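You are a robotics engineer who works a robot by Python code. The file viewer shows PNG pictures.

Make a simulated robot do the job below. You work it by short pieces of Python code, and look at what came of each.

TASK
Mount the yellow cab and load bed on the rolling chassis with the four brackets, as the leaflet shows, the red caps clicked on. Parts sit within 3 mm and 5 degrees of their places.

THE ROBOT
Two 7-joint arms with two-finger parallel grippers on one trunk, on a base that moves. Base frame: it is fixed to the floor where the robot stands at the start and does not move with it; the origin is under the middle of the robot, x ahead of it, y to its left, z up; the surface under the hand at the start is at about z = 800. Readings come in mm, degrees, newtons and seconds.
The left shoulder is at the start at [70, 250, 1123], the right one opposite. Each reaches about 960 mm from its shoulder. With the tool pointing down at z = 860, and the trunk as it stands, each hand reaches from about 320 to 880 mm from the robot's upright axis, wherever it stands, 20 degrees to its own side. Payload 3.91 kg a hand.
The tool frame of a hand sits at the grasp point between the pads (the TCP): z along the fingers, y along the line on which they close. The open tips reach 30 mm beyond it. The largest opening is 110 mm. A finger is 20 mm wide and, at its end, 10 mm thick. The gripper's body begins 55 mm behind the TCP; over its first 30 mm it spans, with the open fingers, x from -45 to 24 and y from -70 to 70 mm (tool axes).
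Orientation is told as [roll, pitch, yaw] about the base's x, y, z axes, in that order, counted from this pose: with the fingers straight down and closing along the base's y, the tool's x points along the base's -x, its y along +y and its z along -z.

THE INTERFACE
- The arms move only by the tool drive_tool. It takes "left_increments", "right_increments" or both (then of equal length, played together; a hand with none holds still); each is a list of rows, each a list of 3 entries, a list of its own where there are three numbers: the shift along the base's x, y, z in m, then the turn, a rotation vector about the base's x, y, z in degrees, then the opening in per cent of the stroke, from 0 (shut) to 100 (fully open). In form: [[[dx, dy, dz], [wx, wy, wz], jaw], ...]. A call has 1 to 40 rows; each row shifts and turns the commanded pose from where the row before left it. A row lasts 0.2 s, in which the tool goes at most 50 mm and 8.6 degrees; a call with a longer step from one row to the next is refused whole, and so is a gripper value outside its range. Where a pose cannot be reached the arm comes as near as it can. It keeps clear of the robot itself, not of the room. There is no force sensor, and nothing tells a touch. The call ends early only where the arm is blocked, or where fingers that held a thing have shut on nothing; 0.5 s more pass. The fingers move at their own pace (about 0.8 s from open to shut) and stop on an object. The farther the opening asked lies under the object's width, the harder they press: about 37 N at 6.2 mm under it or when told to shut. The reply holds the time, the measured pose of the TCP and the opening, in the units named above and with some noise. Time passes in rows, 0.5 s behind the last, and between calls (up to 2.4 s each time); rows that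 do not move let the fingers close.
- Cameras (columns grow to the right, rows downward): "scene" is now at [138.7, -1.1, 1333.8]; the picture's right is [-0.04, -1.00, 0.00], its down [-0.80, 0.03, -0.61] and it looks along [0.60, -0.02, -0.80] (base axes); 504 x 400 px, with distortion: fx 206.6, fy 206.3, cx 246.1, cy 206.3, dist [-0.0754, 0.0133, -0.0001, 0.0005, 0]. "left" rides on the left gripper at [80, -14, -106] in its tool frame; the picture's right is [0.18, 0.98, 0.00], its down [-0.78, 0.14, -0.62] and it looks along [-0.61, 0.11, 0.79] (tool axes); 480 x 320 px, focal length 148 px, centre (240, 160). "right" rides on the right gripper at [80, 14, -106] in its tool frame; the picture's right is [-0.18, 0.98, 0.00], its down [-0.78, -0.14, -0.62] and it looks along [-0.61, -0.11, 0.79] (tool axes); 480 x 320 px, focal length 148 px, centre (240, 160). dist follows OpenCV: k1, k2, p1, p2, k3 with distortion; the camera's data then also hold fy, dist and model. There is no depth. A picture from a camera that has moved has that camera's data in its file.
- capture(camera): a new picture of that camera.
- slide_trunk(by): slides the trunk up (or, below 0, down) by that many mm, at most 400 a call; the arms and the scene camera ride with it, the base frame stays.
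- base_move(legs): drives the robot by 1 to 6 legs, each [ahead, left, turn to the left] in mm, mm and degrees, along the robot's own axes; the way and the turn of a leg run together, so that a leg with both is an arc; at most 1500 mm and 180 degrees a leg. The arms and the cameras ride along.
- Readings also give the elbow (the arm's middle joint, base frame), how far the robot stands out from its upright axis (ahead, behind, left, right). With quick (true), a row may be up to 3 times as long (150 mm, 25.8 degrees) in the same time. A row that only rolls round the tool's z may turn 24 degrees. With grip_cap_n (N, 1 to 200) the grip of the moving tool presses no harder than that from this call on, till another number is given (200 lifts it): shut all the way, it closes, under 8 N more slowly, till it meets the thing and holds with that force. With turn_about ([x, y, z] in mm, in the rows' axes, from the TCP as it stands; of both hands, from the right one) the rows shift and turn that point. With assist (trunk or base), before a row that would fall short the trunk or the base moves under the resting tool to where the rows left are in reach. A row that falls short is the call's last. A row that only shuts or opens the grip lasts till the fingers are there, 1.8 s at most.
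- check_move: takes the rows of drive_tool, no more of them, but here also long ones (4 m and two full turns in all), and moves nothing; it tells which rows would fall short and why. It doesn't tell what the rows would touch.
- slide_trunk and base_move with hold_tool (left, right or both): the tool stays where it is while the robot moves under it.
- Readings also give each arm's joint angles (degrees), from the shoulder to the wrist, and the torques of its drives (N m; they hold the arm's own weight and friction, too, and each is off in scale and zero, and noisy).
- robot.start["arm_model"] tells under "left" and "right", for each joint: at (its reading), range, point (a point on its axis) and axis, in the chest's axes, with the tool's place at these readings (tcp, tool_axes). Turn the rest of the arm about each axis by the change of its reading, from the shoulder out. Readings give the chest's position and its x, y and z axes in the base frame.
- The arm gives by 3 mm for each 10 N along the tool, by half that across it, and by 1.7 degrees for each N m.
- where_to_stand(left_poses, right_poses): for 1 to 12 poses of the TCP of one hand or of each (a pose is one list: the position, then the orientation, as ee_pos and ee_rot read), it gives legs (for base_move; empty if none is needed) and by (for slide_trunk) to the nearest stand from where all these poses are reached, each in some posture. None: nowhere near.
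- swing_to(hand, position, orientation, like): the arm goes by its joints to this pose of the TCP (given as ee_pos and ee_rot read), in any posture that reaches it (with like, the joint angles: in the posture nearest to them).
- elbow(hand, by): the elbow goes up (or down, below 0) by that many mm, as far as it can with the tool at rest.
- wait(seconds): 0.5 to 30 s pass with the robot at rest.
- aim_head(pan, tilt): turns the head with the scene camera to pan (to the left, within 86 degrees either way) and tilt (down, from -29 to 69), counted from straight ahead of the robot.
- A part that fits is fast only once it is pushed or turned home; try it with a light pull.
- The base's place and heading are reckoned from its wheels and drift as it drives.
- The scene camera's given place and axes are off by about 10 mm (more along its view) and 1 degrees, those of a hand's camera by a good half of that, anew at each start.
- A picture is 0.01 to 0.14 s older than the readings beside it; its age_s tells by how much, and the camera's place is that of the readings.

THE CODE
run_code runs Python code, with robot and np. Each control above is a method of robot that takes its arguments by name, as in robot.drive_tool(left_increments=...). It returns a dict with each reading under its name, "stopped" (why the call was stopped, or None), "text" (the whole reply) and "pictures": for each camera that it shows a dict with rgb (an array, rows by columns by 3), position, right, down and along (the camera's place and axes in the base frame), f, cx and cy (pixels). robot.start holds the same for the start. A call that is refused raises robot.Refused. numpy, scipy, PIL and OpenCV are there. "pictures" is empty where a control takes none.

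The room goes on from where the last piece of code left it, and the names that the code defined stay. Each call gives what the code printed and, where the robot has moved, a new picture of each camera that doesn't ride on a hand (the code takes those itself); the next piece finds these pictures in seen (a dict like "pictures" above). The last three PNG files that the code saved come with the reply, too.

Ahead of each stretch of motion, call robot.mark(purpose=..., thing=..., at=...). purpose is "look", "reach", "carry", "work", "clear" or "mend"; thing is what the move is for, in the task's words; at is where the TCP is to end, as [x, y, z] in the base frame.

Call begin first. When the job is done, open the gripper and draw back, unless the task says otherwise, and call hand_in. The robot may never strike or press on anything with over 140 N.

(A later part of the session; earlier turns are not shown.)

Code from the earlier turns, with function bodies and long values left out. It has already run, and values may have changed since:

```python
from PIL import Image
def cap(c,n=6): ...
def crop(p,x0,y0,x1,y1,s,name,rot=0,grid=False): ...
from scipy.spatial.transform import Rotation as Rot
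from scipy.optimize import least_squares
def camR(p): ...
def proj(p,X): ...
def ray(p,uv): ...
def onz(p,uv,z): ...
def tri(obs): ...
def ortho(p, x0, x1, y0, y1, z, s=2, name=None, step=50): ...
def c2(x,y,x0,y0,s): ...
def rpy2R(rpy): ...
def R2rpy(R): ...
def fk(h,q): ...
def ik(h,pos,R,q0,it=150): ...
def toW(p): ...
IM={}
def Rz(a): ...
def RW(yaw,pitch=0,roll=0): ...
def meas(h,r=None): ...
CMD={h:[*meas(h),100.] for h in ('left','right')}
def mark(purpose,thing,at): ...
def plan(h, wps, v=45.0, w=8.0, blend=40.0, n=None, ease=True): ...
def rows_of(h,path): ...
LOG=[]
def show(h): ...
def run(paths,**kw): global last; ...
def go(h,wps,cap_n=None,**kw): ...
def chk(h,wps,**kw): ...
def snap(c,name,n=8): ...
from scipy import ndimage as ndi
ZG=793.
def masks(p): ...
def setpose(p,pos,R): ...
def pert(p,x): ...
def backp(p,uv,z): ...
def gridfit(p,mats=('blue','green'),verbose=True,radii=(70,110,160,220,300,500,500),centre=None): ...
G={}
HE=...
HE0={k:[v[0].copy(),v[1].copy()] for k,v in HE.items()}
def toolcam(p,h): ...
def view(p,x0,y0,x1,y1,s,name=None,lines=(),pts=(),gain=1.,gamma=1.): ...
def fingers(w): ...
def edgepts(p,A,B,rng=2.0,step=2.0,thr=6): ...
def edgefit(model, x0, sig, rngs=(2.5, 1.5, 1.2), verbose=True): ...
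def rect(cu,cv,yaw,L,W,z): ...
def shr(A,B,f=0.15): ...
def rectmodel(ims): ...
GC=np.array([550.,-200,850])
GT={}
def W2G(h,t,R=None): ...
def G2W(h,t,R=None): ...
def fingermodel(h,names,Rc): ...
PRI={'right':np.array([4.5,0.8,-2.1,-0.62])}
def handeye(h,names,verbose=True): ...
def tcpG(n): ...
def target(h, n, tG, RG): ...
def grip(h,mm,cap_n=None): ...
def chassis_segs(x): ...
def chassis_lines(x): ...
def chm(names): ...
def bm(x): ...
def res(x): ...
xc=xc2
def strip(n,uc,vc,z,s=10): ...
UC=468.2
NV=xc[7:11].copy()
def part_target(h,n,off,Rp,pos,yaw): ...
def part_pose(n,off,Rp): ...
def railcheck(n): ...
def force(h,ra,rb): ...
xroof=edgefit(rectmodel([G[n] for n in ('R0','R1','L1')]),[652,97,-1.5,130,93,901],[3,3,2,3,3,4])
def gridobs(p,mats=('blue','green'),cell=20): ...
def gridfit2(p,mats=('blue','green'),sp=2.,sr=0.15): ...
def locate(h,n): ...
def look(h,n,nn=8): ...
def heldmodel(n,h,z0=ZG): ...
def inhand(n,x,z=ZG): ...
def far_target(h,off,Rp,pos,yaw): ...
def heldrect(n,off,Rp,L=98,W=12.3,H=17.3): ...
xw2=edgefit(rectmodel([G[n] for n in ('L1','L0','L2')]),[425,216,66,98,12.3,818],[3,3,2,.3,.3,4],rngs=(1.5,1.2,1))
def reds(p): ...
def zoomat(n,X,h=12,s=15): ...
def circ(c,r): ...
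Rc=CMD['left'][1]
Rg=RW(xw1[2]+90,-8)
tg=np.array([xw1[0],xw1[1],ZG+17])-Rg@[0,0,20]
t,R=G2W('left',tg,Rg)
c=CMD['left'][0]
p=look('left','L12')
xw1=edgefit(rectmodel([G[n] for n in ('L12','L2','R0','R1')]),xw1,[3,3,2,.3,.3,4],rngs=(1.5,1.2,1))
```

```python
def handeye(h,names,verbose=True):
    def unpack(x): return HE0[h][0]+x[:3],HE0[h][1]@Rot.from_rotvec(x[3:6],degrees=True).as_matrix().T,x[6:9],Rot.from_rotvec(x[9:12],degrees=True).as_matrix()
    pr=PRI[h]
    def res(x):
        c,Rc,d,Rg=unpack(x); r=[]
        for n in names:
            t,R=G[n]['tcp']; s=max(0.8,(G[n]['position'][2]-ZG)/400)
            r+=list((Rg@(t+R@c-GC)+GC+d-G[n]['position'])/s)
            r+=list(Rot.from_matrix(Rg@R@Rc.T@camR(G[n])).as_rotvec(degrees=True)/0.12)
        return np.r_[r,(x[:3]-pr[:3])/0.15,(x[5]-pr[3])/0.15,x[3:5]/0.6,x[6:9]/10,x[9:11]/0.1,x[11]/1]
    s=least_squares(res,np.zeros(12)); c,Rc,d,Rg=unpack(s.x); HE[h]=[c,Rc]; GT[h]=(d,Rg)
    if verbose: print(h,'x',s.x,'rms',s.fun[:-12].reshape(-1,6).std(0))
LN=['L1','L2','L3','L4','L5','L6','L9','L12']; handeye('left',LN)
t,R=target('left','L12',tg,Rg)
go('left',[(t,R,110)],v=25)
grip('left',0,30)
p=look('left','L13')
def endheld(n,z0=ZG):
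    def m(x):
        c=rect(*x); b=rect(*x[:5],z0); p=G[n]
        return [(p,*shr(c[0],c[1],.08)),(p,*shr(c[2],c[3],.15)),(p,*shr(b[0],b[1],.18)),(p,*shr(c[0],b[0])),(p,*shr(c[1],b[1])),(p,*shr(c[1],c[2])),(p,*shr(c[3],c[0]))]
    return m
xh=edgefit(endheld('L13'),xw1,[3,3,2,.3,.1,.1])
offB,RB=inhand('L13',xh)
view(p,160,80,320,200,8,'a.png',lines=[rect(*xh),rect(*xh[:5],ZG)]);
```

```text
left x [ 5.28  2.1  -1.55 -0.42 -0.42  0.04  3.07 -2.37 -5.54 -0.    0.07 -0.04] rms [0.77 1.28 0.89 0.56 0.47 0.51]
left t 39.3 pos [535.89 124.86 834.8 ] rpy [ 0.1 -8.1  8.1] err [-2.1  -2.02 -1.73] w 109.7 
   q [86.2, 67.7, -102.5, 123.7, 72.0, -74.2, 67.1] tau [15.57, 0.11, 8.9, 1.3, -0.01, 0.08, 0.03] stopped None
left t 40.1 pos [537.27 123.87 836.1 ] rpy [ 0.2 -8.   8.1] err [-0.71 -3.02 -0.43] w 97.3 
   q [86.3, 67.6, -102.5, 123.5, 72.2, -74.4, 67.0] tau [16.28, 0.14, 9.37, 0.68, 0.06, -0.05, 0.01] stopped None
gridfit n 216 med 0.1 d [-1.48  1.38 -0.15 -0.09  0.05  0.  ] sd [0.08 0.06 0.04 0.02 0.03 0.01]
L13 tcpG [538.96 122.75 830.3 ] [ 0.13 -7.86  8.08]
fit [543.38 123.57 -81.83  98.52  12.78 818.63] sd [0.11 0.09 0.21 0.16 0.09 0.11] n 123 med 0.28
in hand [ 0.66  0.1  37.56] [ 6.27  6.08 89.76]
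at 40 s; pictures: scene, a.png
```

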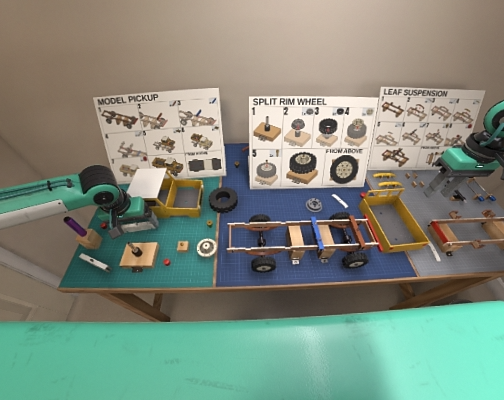

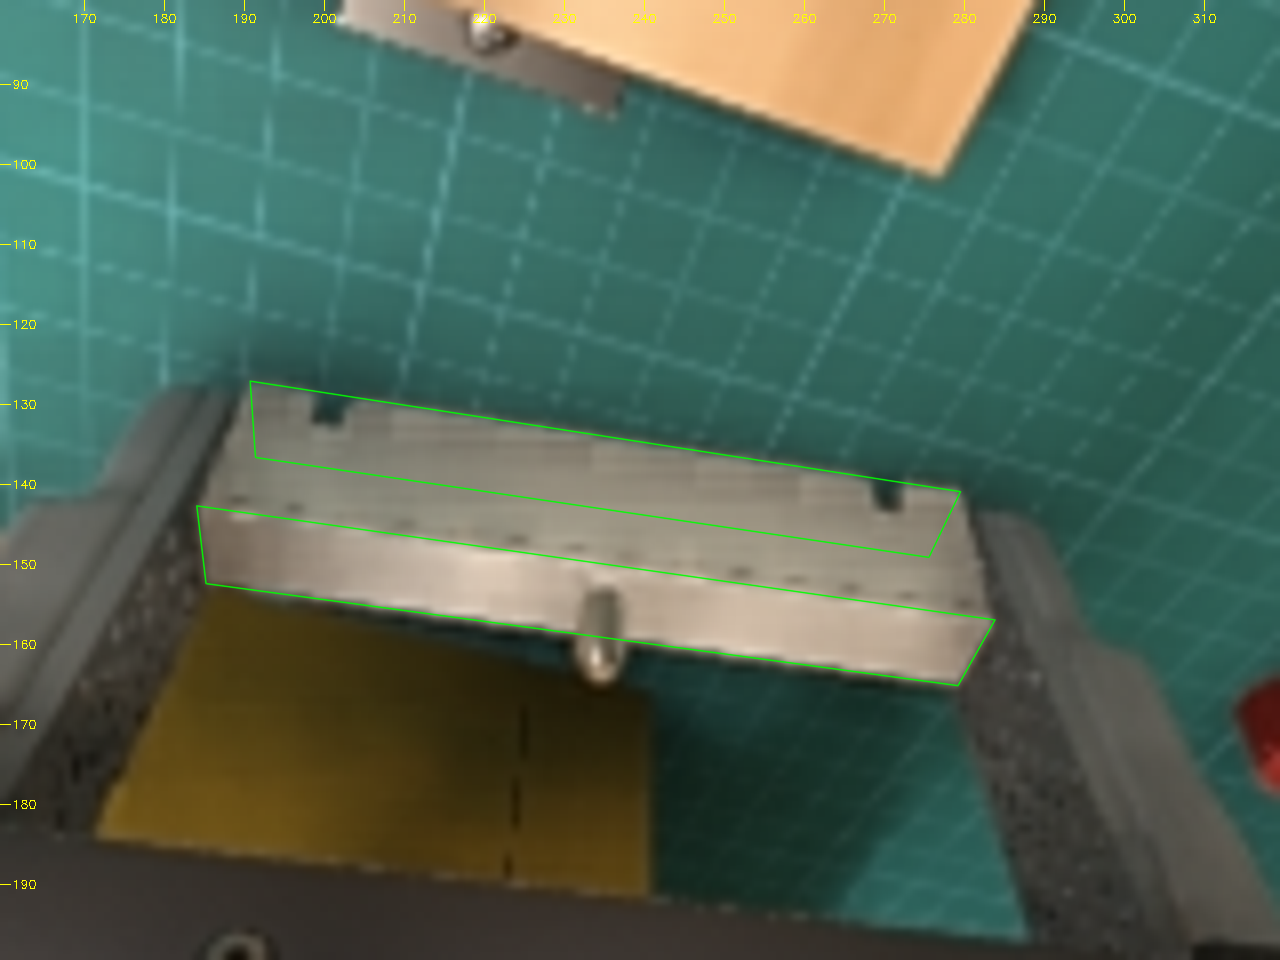

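```python
t,R=far_target('left',offB,RB,[UC,NV[1],870],-180); print(t,R2rpy(R))
mark('carry','white bracket',t-[0,0,16])
c=CMD['left'][0]
go('left',[(c+[-6,0,120],None,None),([t[0]+3,t[1]+35,950],R,None),(t+[0,0,20],R,None),(t,R,None)],blend=45)
p=look('left','L14'); print(part_pose('L14',offB,RB)); railcheck('L14')
view(p,130,70,330,220,7,'a.png',lines=chassis_lines(xc)+[heldrect('L14',offB,RB,98.5,12.7,25.6),heldrect('L14',offB,RB,98.5,12.7,0)]);
```

```text
[ 464.93 -304.99  912.72] [  0.21  -7.86 -90.07]
left t 44.8 pos [ 464.63 -304.47  914.3 ] rpy [  0.   -8.  -90.1] err [-0.3   0.52  1.58] w 97.3 
   q [91.4, 7.9, -94.1, 111.4, 87.8, -78.0, 13.3] tau [22.74, 0.33, 10.19, 0.46, 0.13, 0.16, 0.01] stopped None
gridfit n 130 med 0.1 d [ 1.3   1.7  -0.97  0.08 -0.16 -0.02] sd [0.13 0.16 0.13 0.04 0.03 0.02]
L14 tcpG [ 469.24 -304.95  907.79] [  0.08  -7.92 -90.17]
(array([ 469.38, -309.47,  870.5 ]), array([  0.05,  -0.05, 179.92]))
fit [-0.02 -0.06 -0.01] sd [0.07 0.1  0.03] n 294 med 0.2
at 45 s; pictures: scene, a.png
```

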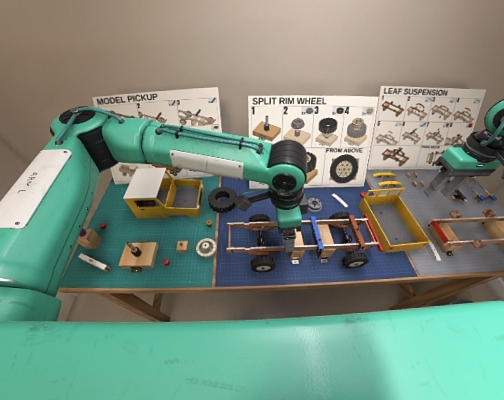

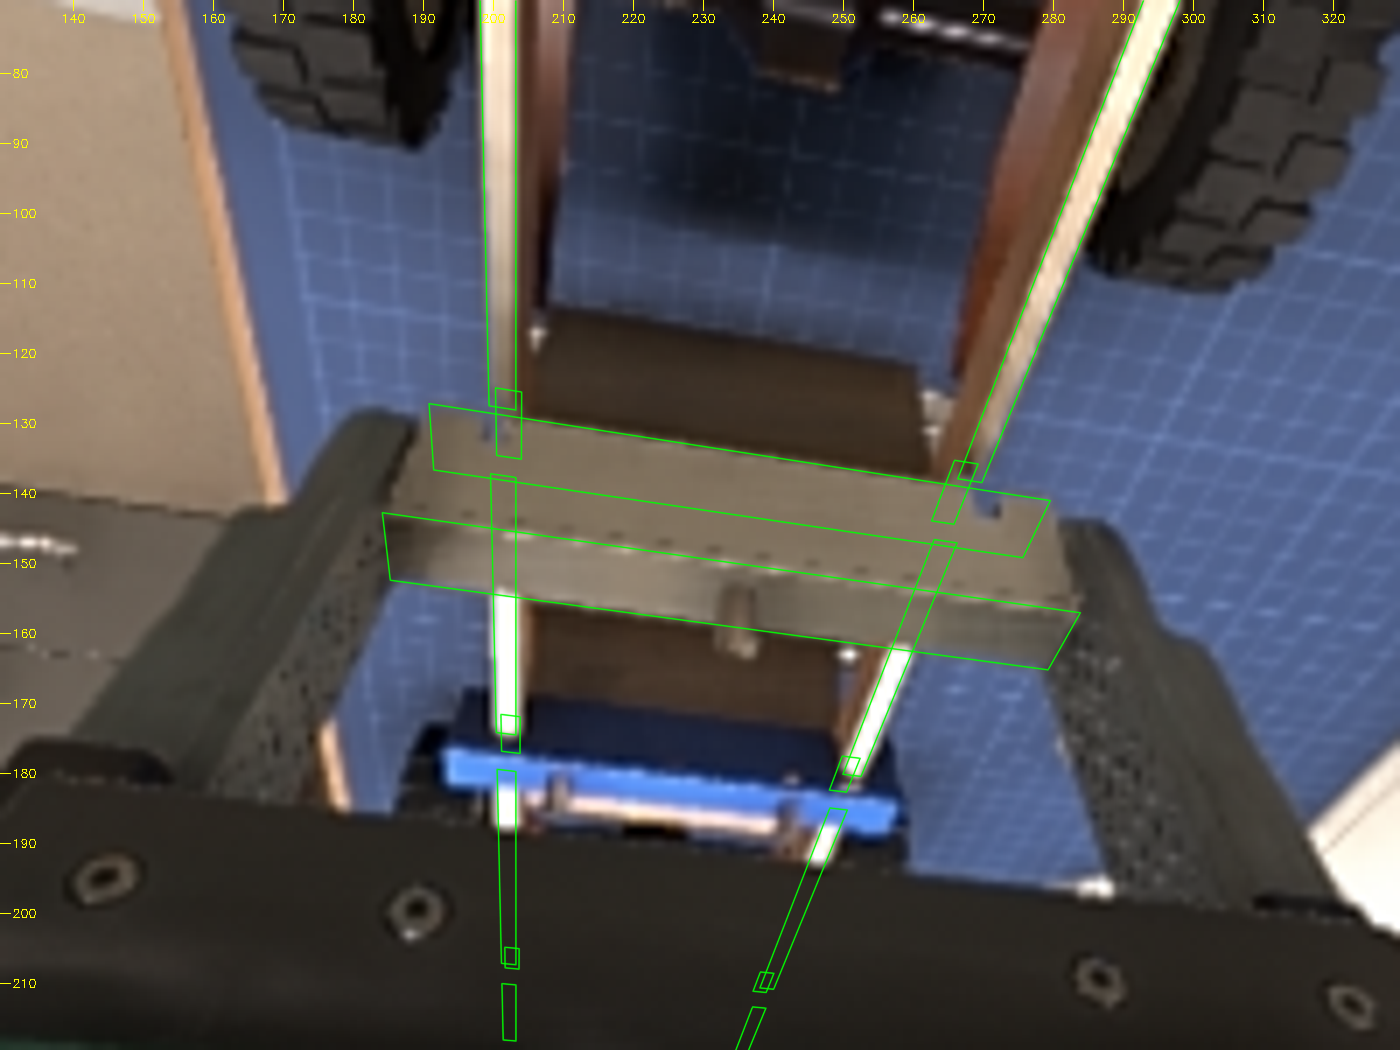

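```python
t1,R=part_target('left','L14',offB,RB,[UC,NV[1],867],-180)
t2,R=part_target('left','L14',offB,RB,[UC,NV[1],855.5],-180)
go('left',[(t1,R,None),(t2,R,None)],v=4,blend=1.5)
p=look('left','L15'); print(part_pose('L15',offB,RB)); print(force('left',LOG[-2],LOG[-1]))
view(p,130,70,330,220,7,'a.png',lines=[heldrect('L15',offB,RB,98.5,12.7,25.6)]);
```

```text
left t 46.1 pos [ 463.08 -307.88  897.9 ] rpy [  0.   -8.  -90.1] err [-0.65 -0.53  0.18] w 97.3 
   q [90.1, 7.5, -95.3, 111.0, 86.1, -77.2, 13.6] tau [22.74, -0.78, 10.35, 0.12, 0.02, 0.01, -0.07] stopped None
gridfit n 130 med 0.1 d [ 1.9   2.61 -0.16  0.08 -0.12 -0.02] sd [0.13 0.14 0.13 0.04 0.04 0.02]
L15 tcpG [ 468.22 -307.46  892.2 ] [  0.05  -7.92 -90.16]
(array([ 468.35, -311.98,  854.91]), array([  0.05,  -0.08, 179.93]))
[ 0.07 -2.35 -0.62]
at 46 s; pictures: scene, a.png
```

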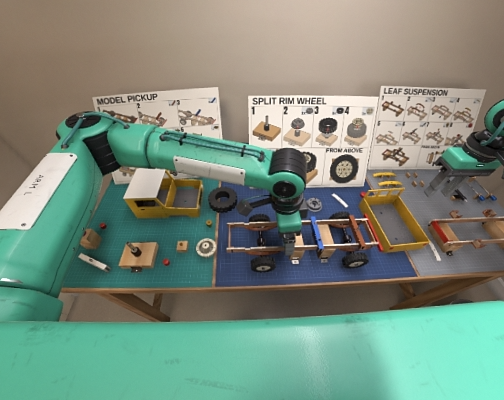

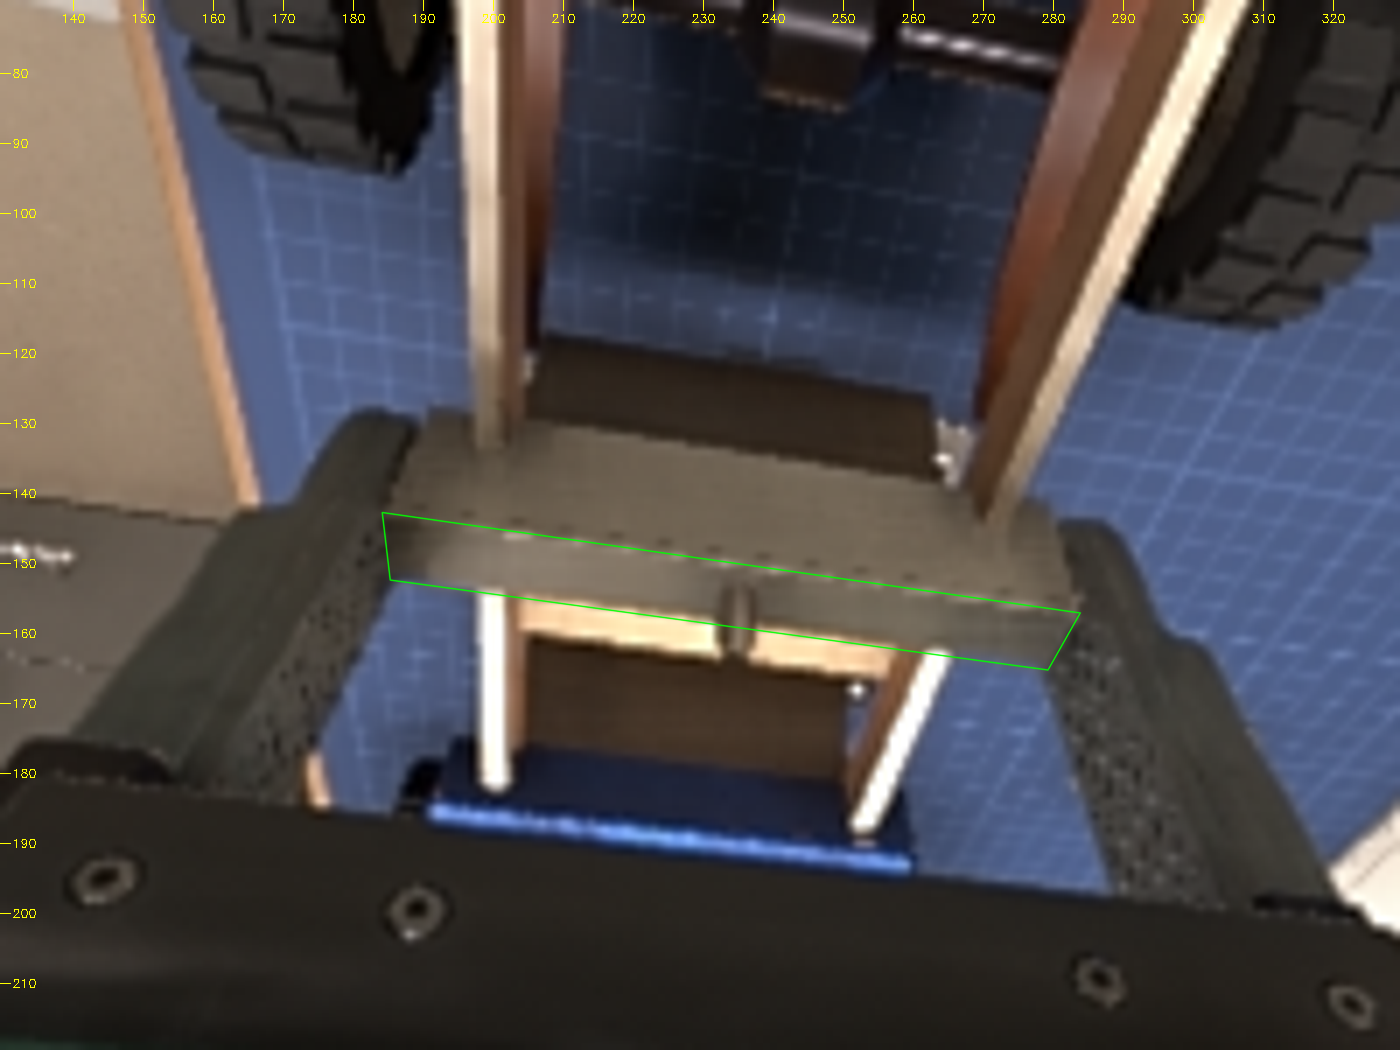

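```python
c=CMD['left'][0]
mark('work','white bracket',c-[0,0,1])
go('left',[(c+[0,0,-4.5],None,None)],v=6,ease=False)
p=look('left','L16'); pp=part_pose('L16',offB,RB); print(pp); print(force('left',LOG[-2],LOG[-1]))
if abs(pp[0][2]-853.9)<0.6:
    c=CMD['left'][0]; Rc=CMD['left'][1]
    mark('clear','white bracket',c+[0,0,60])
    run({'left':[(c+[0,0,3],Rc,100.)]*2})
    LN+=['L13','L14','L15']; handeye('left',LN)
    Rg=RW(xw2[2]-180); tg=np.array([xw2[0],xw2[1],831.])
    t,R=G2W('left',tg,Rg)
    mark('reach','second white bracket',t)
    c=CMD['left'][0]
    go('left',[(c+[0,0,55],None,110),([t[0],t[1]-10,950],R,32),(t+[0,0,42],R,30)],blend=40)
    p=look('left','L17')
    xw2=edgefit(rectmodel([G[n] for n in ('L17','L12','L2','L1')]),xw2,[3,3,2,.3,.3,4],rngs=(1.5,1.2,1))
    view(p,0,0,480,240,3,'a.png',lines=[rect(*xw2)])
```

```text
left t 46.5 pos [ 463.44 -308.09  896.1 ] rpy [  0.1  -8.  -90.1] err [-0.29 -0.73  2.88] w 97.3 
   q [89.9, 7.3, -95.4, 110.9, 85.8, -77.1, 13.6] tau [18.92, -0.14, 7.32, -0.41, 0.1, 0.47, -0.03] stopped None
gridfit n 129 med 0.1 d [ 1.5   2.05  0.2   0.11 -0.1  -0.04] sd [0.13 0.15 0.14 0.04 0.04 0.02]
L16 tcpG [ 468.09 -308.18  890.71] [  0.13  -7.89 -90.18]
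(array([ 468.26, -312.69,  853.42]), array([  0.02,  -0.01, 179.91]))
[ 0.99 -1.12 -9.83]
left t 47.0 pos [ 463.01 -307.76  895.9 ] rpy [  0.   -7.9 -90.1] err [-0.72 -0.41 -0.32] w 109.8 
   q [89.9, 7.5, -95.4, 111.0, 85.9, -77.2, 13.6] tau [22.77, 0.35, 10.71, 0.6, 0.21, 0.12, -0.01] stopped None
left x [ 5.49  2.1  -1.57 -0.44 -0.36  0.09  3.63 -1.75 -5.58 -0.    0.02  0.01] rms [1.02 1.48 0.82 0.66 0.47 0.43]
left t 51.2 pos [422.07 215.89 879.1 ] rpy [  -0.1   -0.1 -112.1] err [ 0.92 -1.9   0.54] w 30.0 
   q [85.2, 91.1, -95.4, 133.4, 83.1, -82.6, -69.5] tau [8.79, 0.84, 9.1, 0.86, 0.15, -0.13, 0.03] stopped None
gridfit n 163 med 0.1 d [ 1.82  2.15 -0.61  0.11  0.2   0.02] sd [0.13 0.13 0.11 0.04 0.03 0.01]
L17 tcpG [427.08 216.46 872.84] [  -0.35   -0.08 -112.06]
fit [424.45 216.1   67.91  98.54  12.12 818.78] sd [0.07 0.13 0.1  0.26 0.07 0.12] n 200 med 0.23
at 51 s; pictures: scene, a.png
```

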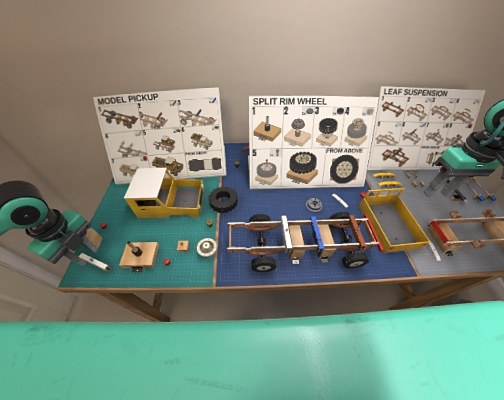

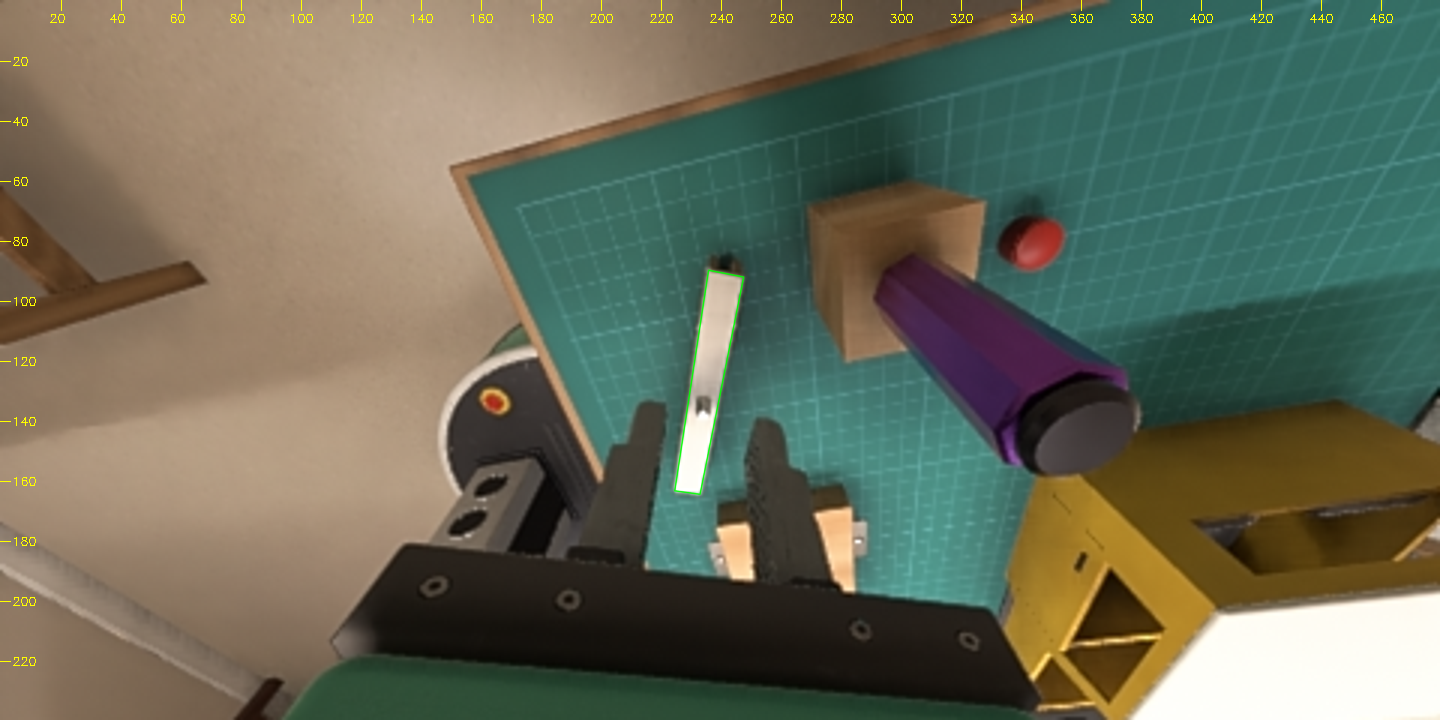

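```python
xw2[2]-=180
t,R=target('left','L17',[xw2[0],xw2[1],833.],xw2[2])
go('left',[(t,R,28)],v=25)
grip('left',0,30)
p=look('left','L18')
xh=edgefit(heldmodel('L18','left'),np.r_[xw2[:3],98.4,12.2,818.8],[3,3,2,.1,.1,.2])
offB,RB=inhand('L18',xh)
view(p,190,80,290,200,9,'a.png',lines=[rect(*xh)]);
```

```text
left t 52.3 pos [416.4  215.25 838.4 ] rpy [   0.3   -0.1 -112.1] err [-2.13 -2.17 -0.31] w 30.0 
   q [80.6, 90.5, -98.4, 133.0, 77.6, -76.7, -68.4] tau [7.86, 3.12, 7.59, 2.32, 0.03, 0.06, 0.05] stopped None
left t 53.4 pos [417.8  216.95 838.7 ] rpy [   0.4    0.1 -112. ] err [-0.74 -0.48 -0.01] w 11.5 
   q [80.5, 90.7, -98.3, 133.0, 77.4, -76.6, -68.5] tau [7.8, 3.01, 8.17, 1.6, 0.07, -0.06, 0.04] stopped None
gridfit n 159 med 0.1 d [ 0.92  1.16  0.49  0.05 -0.04 -0.07] sd [0.1  0.11 0.09 0.04 0.03 0.02]
L18 tcpG [422.22 216.44 833.55] [   0.4     0.15 -112.05]
fit [ 422.82  217.31 -111.7    98.43   12.25  818.81] sd [0.11 0.14 0.14 0.11 0.12 0.19] n 41 med 0.33
in hand [ 0.93 -0.05 40.56] [ 0.4  -0.15 -0.35]
at 53 s; pictures: scene, a.png
```

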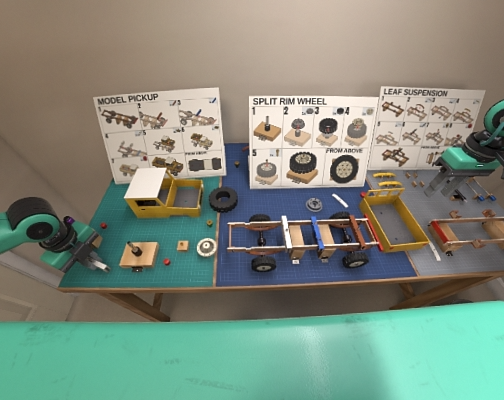

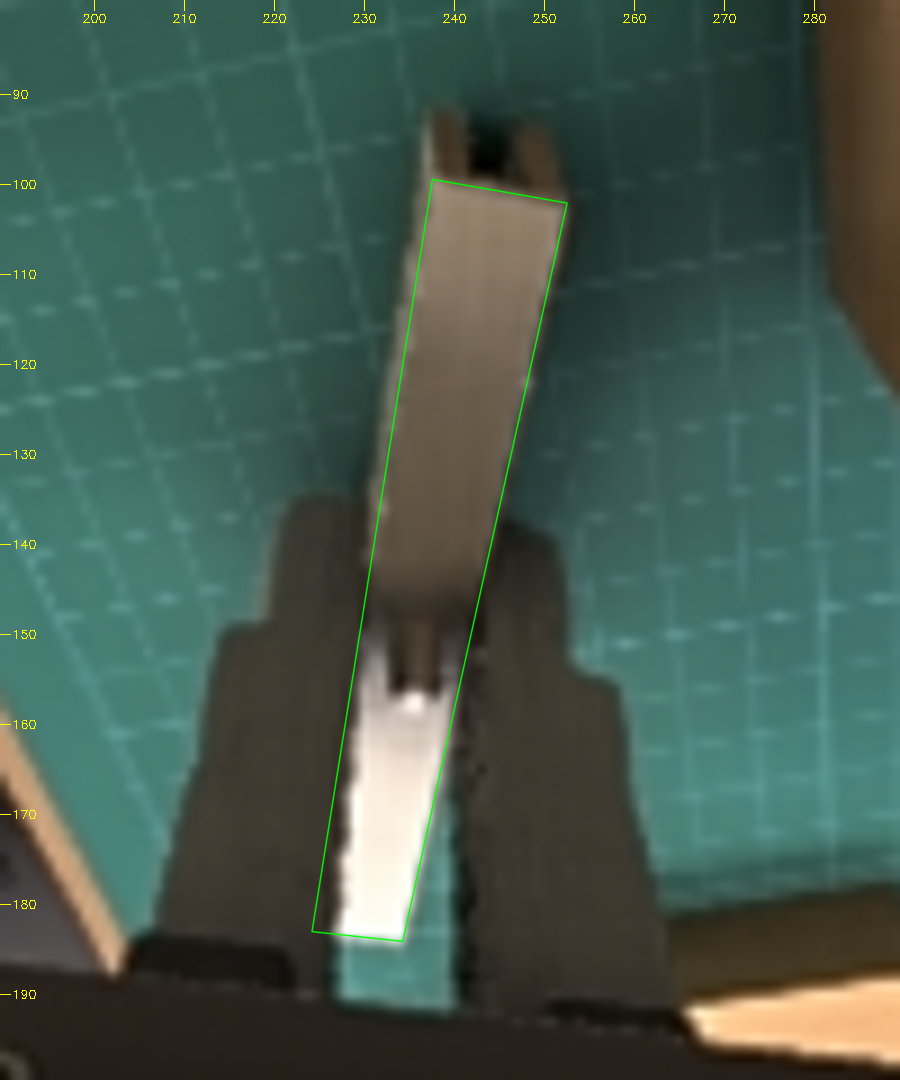

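```python
t,R=far_target('left',offB,RB,[UC-1,NV[0]-1.5,870],0); print(t,R2rpy(R))
mark('carry','second white bracket',t-[0,0,16])
c=CMD['left'][0]
go('left',[(c+[0,0,118],None,None),([t[0],t[1]+30,952],R,None),(t+[0,0,20],R,None),(t,R,None)],blend=45)
p=look('left','L19'); print(part_pose('L19',offB,RB)); railcheck('L19')
view(p,110,50,330,200,7,'a.png',lines=chassis_lines(xc)+[heldrect('L19',offB,RB,98.4,12.2,25.8),rect(UC,NV[1],0,98.4,12.2,853.9+25.8)]);
```

```text
[ 464.57 -211.87  916.1 ] [ 0.41  0.12 -0.37]
left t 58.2 pos [ 464.04 -215.09  917.2 ] rpy [ 0.2  0.  -0.4] err [-0.54 -3.22  1.1 ] w 11.4 
   q [94.0, 17.2, -96.3, 119.0, 90.8, -84.0, 101.0] tau [22.59, 0.44, 9.8, -0.13, 0.19, -0.14, -0.05] stopped None
gridfit n 174 med 0.1 d [-0.25  0.   -0.44  0.11  0.04  0.03] sd [0.1  0.08 0.05 0.01 0.02 0.01]
L19 tcpG [ 467.37 -216.6   911.19] [ 0.31  0.06 -0.36]
(array([ 466.4 , -216.43,  870.63]), array([-0.09, -0.09, -0.01]))
fit [ 0.13  0.12 -0.01] sd [0.07 0.15 0.02] n 420 med 0.26
at 58 s; pictures: scene, a.png
```

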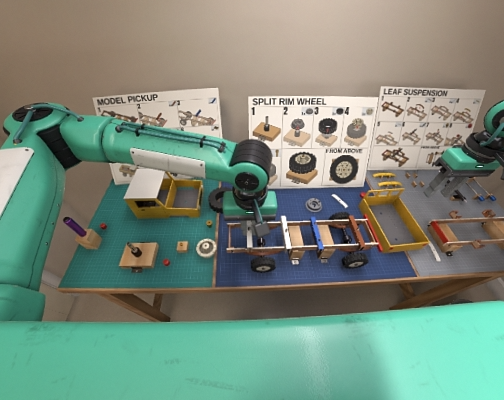

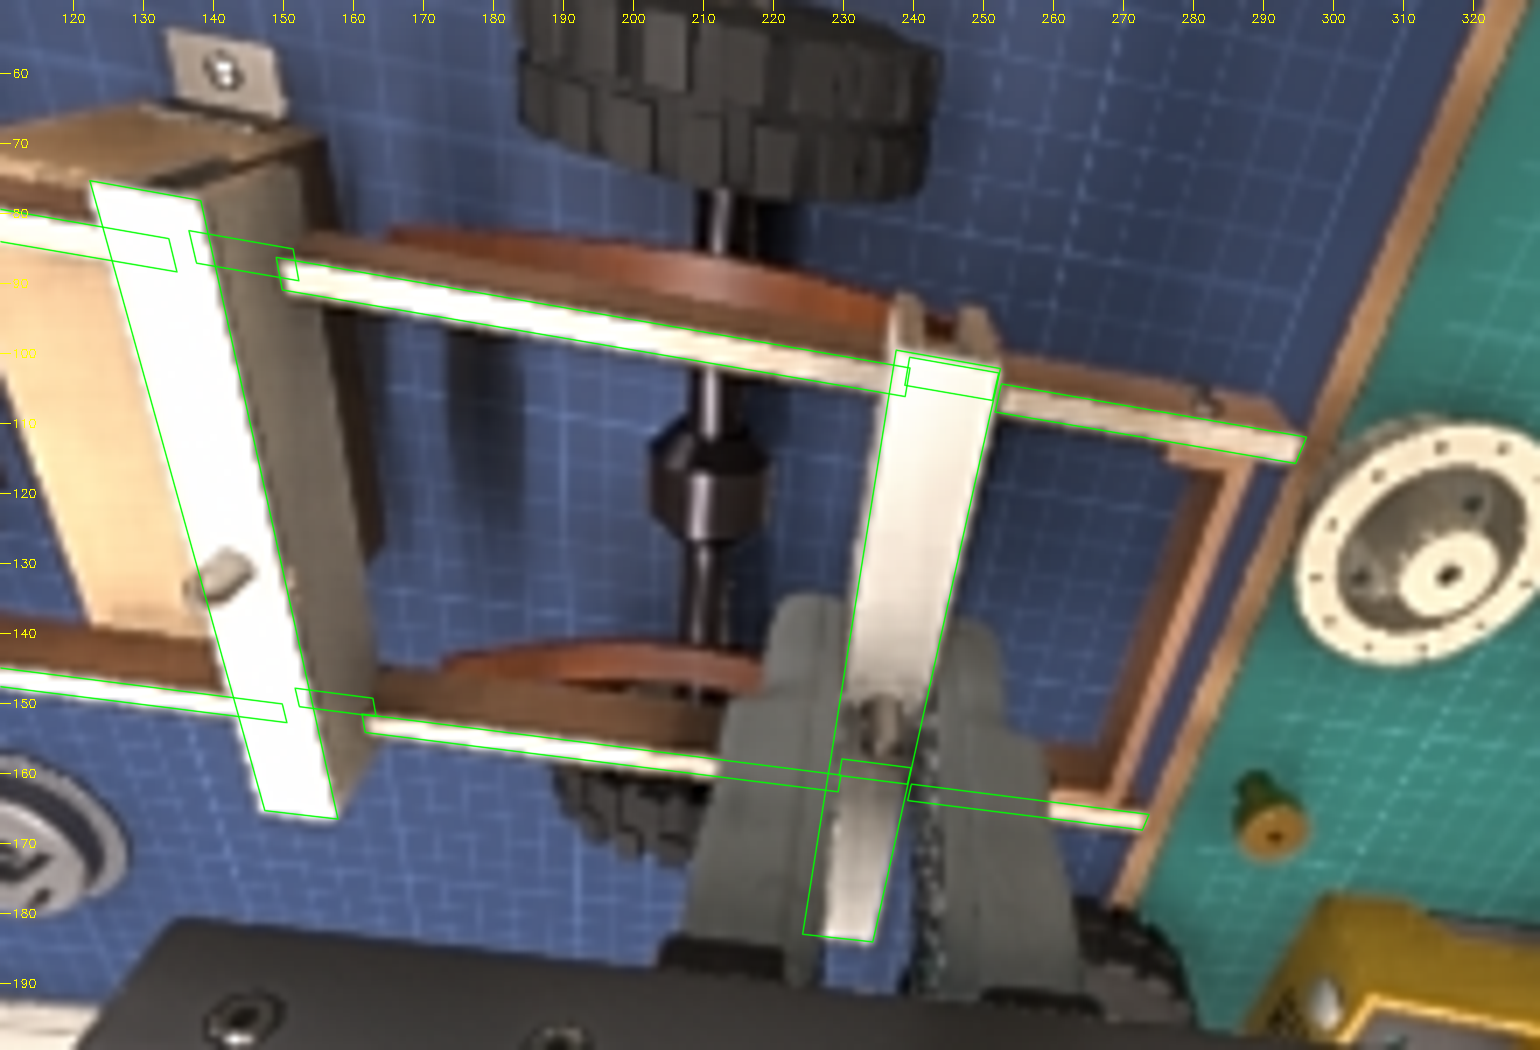

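```python
for n in G:
    if 'cmd' in G[n]:
        t,R=tcpG(n); print(n,G[n]['cmd'][0].round(0),'G-cmd',t-G[n]['cmd'][0],'G-read',t-G[n]['tcp'][0],'rot',Rot.from_matrix(R@G[n]['cmd'][1].T).as_rotvec(degrees=True))
```

```text
R2 [ 605. -245. 1000.] G-cmd [ 2.49 -2.22 -4.69] G-read [ 5.16 -1.81 -4.89] rot [-0.28  0.06  0.16]
R3 [ 613. -278.  865.] G-cmd [ 6.67 -0.64 -3.98] G-read [ 5.67  0.09 -4.98] rot [-0.22  0.28  0.24]
R4 [ 604. -273.  830.] G-cmd [ 6.12 -1.51 -4.99] G-read [ 5.46 -1.23 -6.32] rot [-0.03  0.22 -0.12]
R5 [ 470. -488.  945.] G-cmd [ 7.04 -3.54 -5.25] G-read [ 5.11 -0.74 -4.85] rot [-0.02  0.06 -0.12]
R6 [ 462. -502.  909.] G-cmd [ 7.6  -1.87 -6.34] G-read [ 5.63 -1.57 -6.01] rot [-0.07  0.12 -0.17]
R7 [ 461. -504.  897.] G-cmd [ 5.94 -1.61 -3.64] G-read [ 4.85 -2.24 -5.42] rot [-0.18  0.12 -0.23]
R8 [ 463. -504.  893.] G-cmd [ 5.82 -1.54 -4.43] G-read [ 4.11 -0.93 -6.31] rot [-0.16  0.05 -0.15]
R9 [ 463. -504.  888.] G-cmd [ 6.06 -1.54 -1.73] G-read [ 4.37 -0.11 -4.71] rot [-0.2   0.18 -0.19]
R10 [ 463. -504.  885.] G-cmd [ 6.03 -1.5   1.76] G-read [ 4.35 -0.08 -4.62] rot [-0.24  0.16 -0.17]
R11 [ 463. -504.  893.] G-cmd [ 6.06 -1.65 -6.02] G-read [ 4.4  -0.13 -4.7 ] rot [-0.09  0.16 -0.08]
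L2 [600. 212. 990.] G-cmd [ 2.13 -3.35 -4.17] G-read [ 3.54 -3.22 -4.57] rot [-0.07 -0.06  0.03]
R12 [ 510. -705.  990.] G-cmd [ 7.38 -0.88 -4.82] G-read [ 5.43 -0.06 -5.42] rot [ 0.18 -0.01  0.19]
L3 [635. 220. 831.] G-cmd [ 2.89 -3.44 -5.68] G-read [ 3.29 -2.7  -5.86] rot [ 0.03 -0.1  -0.02]
L4 [635. 220. 831.] G-cmd [ 3.21 -4.34 -5.74] G-read [ 3.82 -3.96 -5.22] rot [ 0.01 -0.19 -0.01]
L5 [ 468. -393.  911.] G-cmd [ 3.41 -0.59 -5.02] G-read [ 4.51 -1.51 -4.59] rot [0.02 0.11 0.08]
L6 [ 465. -395.  899.] G-cmd [ 3.22 -2.63 -5.56] G-read [ 3.38 -0.93 -5.66] rot [0.09 0.2  0.23]
L7 [ 465. -395.  899.] G-cmd [ 3.19 -2.61 -5.56] G-read [ 3.35 -0.92 -5.66] rot [0.09 0.18 0.23]
L8 [ 465. -393.  886.] G-cmd [ 3.06 -2.32 -0.02] G-read [ 4.84 -2.8  -5.07] rot [-0.06  0.26  0.32]
L9 [ 465. -393.  893.] G-cmd [ 3.14 -2.74 -5.6 ] G-read [ 3.74 -1.45 -5.16] rot [0.11 0.32 0.34]
L10 [ 465. -393.  882.] G-cmd [ 3.11 -2.74  3.73] G-read [ 3.95 -0.37 -5.23] rot [-0.11  0.31  0.36]
L11 [ 465. -393.  893.] G-cmd [ 3.31 -2.93 -6.05] G-read [ 4.52 -1.5  -5.5 ] rot [0.13 0.37 0.35]
L12 [536. 126. 877.] G-cmd [ 2.7  -3.28 -6.61] G-read [ 2.38 -1.57 -7.05] rot [ 0.    0.09 -0.07]
L13 [538. 127. 837.] G-cmd [ 1.27 -4.06 -6.13] G-read [ 1.98 -1.04 -5.7 ] rot [ 0.11  0.24 -0.16]
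L14 [ 465. -305.  913.] G-cmd [ 4.35 -0.26 -4.82] G-read [ 4.65 -0.78 -6.4 ] rot [-0.11  0.14 -0.07]
L15 [ 464. -307.  898.] G-cmd [ 4.53 -0.41 -5.41] G-read [ 5.19  0.12 -5.59] rot [-0.17  0.23 -0.14]
L16 [ 464. -307.  893.] G-cmd [ 4.4  -1.13 -2.4 ] G-read [ 4.69 -0.4  -5.28] rot [-0.14  0.15 -0.15]
L17 [421. 218. 879.] G-cmd [ 5.93 -1.33 -5.71] G-read [ 5.01  0.57 -6.26] rot [0.05 0.38 0.14]
L18 [419. 217. 839.] G-cmd [ 3.68 -0.99 -5.16] G-read [ 4.42 -0.51 -5.15] rot [ 0.03 -0.05  0.17]
L19 [ 465. -212.  916.] G-cmd [ 2.8  -4.73 -4.91] G-read [ 3.33 -1.51 -6.01] rot [-0.1  -0.06  0.01]
at 58 s; pictures: none, as the robot has not moved
```

```python
MEAN={'left':np.array([3.3,-2.3,-5.4]),'right':np.array([6.3,-1.7,-5.0])}
def target(h,n,tG,RG,k=0.4):
    t,R=tcpG(n); ct,cR=G[n]['cmd']
    if np.isscalar(RG): RG=RW(RG)
    d=(1-k)*(t-ct)+k*MEAN[h]
    return np.array(tG)-d, RG@R.T@cR
t1,R=part_target('left','L19',offB,RB,[UC,NV[0],867.5],0)
t2,R=part_target('left','L19',offB,RB,[UC,NV[0],856.5],0)
go('left',[(t1,R,None),(t2,R,None)],v=4,blend=1.5)
p=look('left','L20'); print(part_pose('L20',offB,RB)); print(force('left',LOG[-2],LOG[-1]))
view(p,160,60,330,200,7,'a.png',lines=[heldrect('L20',offB,RB,98.4,12.2,25.8)]);
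```

```text
left t 59.5 pos [ 466.43 -209.73  902.8 ] rpy [ 0.2  0.  -0.4] err [ 0.2  -1.35  0.64] w 11.4 
   q [92.8, 17.9, -97.4, 119.2, 89.0, -83.3, 100.6] tau [22.31, -0.84, 9.42, 0.53, 0.11, -0.04, 0.03] stopped None
gridfit n 177 med 0.1 d [-0.53 -0.15  0.4   0.12  0.05  0.05] sd [0.09 0.07 0.04 0.01 0.02 0.01]
L20 tcpG [ 469.45 -211.36  897.6 ] [ 0.31  0.08 -0.34]
(array([ 468.46, -211.18,  857.05]), array([-0.09, -0.07,  0.01]))
[-1.64 -1.51 -0.84]
at 59 s; pictures: scene, a.png
```

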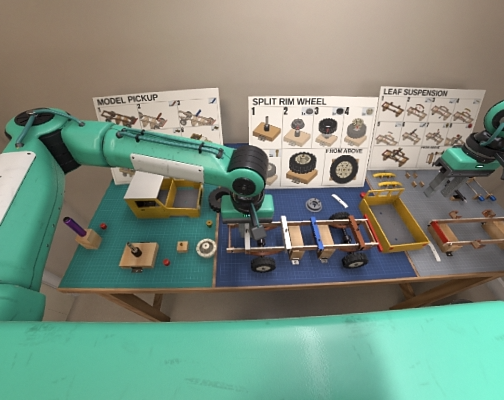

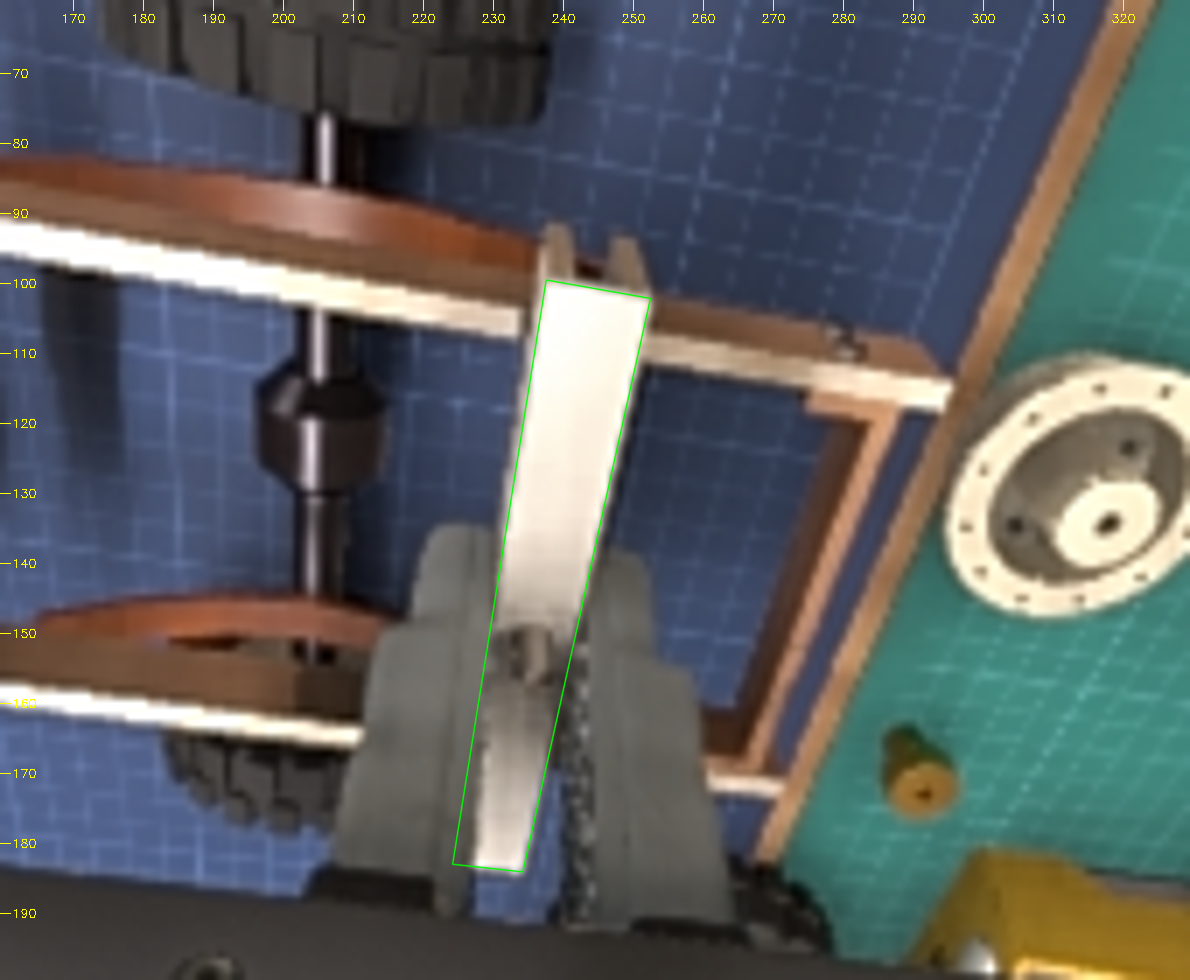

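```python
c=CMD['left'][0]
mark('work','second white bracket',c-[0,0,3])
go('left',[(c+[0,-.5,-6.3],None,None)],v=4,ease=False)
p=look('left','L21'); pp=part_pose('L21',offB,RB); print(pp); print(force('left',LOG[-2],LOG[-1])); railcheck('L21')
xroof=edgefit(rectmodel([G[n] for n in ('R0','R1','L1','L2')]),xroof,[3,3,2,3,3,4])
xhood=edgefit(rectmodel([G[n] for n in ('R0','R1','L1')]),[648.5,-12,-0.6,131,100,839],[3,3,1,3,3,4],rngs=(1.5,1,1))
Ls=[rect(*xroof),rect(*xhood)]
view(G['R1'],265,20,425,125,9,'a.png',lines=Ls)
view(G['L17'],310,120,480,320,6,'b.png',lines=Ls,gamma=0.7)
view(G['L5'],330,175,480,285,9,'c.png',lines=Ls,gamma=0.7);
```

```text
left t 60.1 pos [ 466.11 -209.75  899.1 ] rpy [ 0.3  0.  -0.5] err [-0.12 -0.87  3.24] w 11.4 
   q [92.4, 17.7, -97.7, 119.0, 88.5, -83.1, 100.6] tau [19.19, -0.58, 6.8, 0.27, 0.1, 0.0, -0.1] stopped None
gridfit n 179 med 0.1 d [-0.52 -0.87  0.47  0.02  0.01  0.15] sd [0.08 0.07 0.04 0.01 0.02 0.01]
L21 tcpG [ 469.18 -212.12  894.  ] [ 0.32  0.04 -0.34]
(array([ 468.23, -211.95,  853.45]), array([-0.08, -0.11,  0.01]))
[ 0.49 -0.03 -8.54]
fit [0.25 0.02 0.02] sd [0.08 0.14 0.02] n 410 med 0.27
fit [648.2   94.52  -0.79 131.21  99.52 893.6 ] sd [0.11 0.06 0.12 0.19 0.15 0.14] n 370 med 0.4
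fit [647.34 -10.86  -0.   127.12  99.12 842.66] sd [0.29 0.18 0.26 0.43 0.36 0.63] n 146 med 0.55
at 60 s; pictures: scene, a.png, b.png, c.png
```

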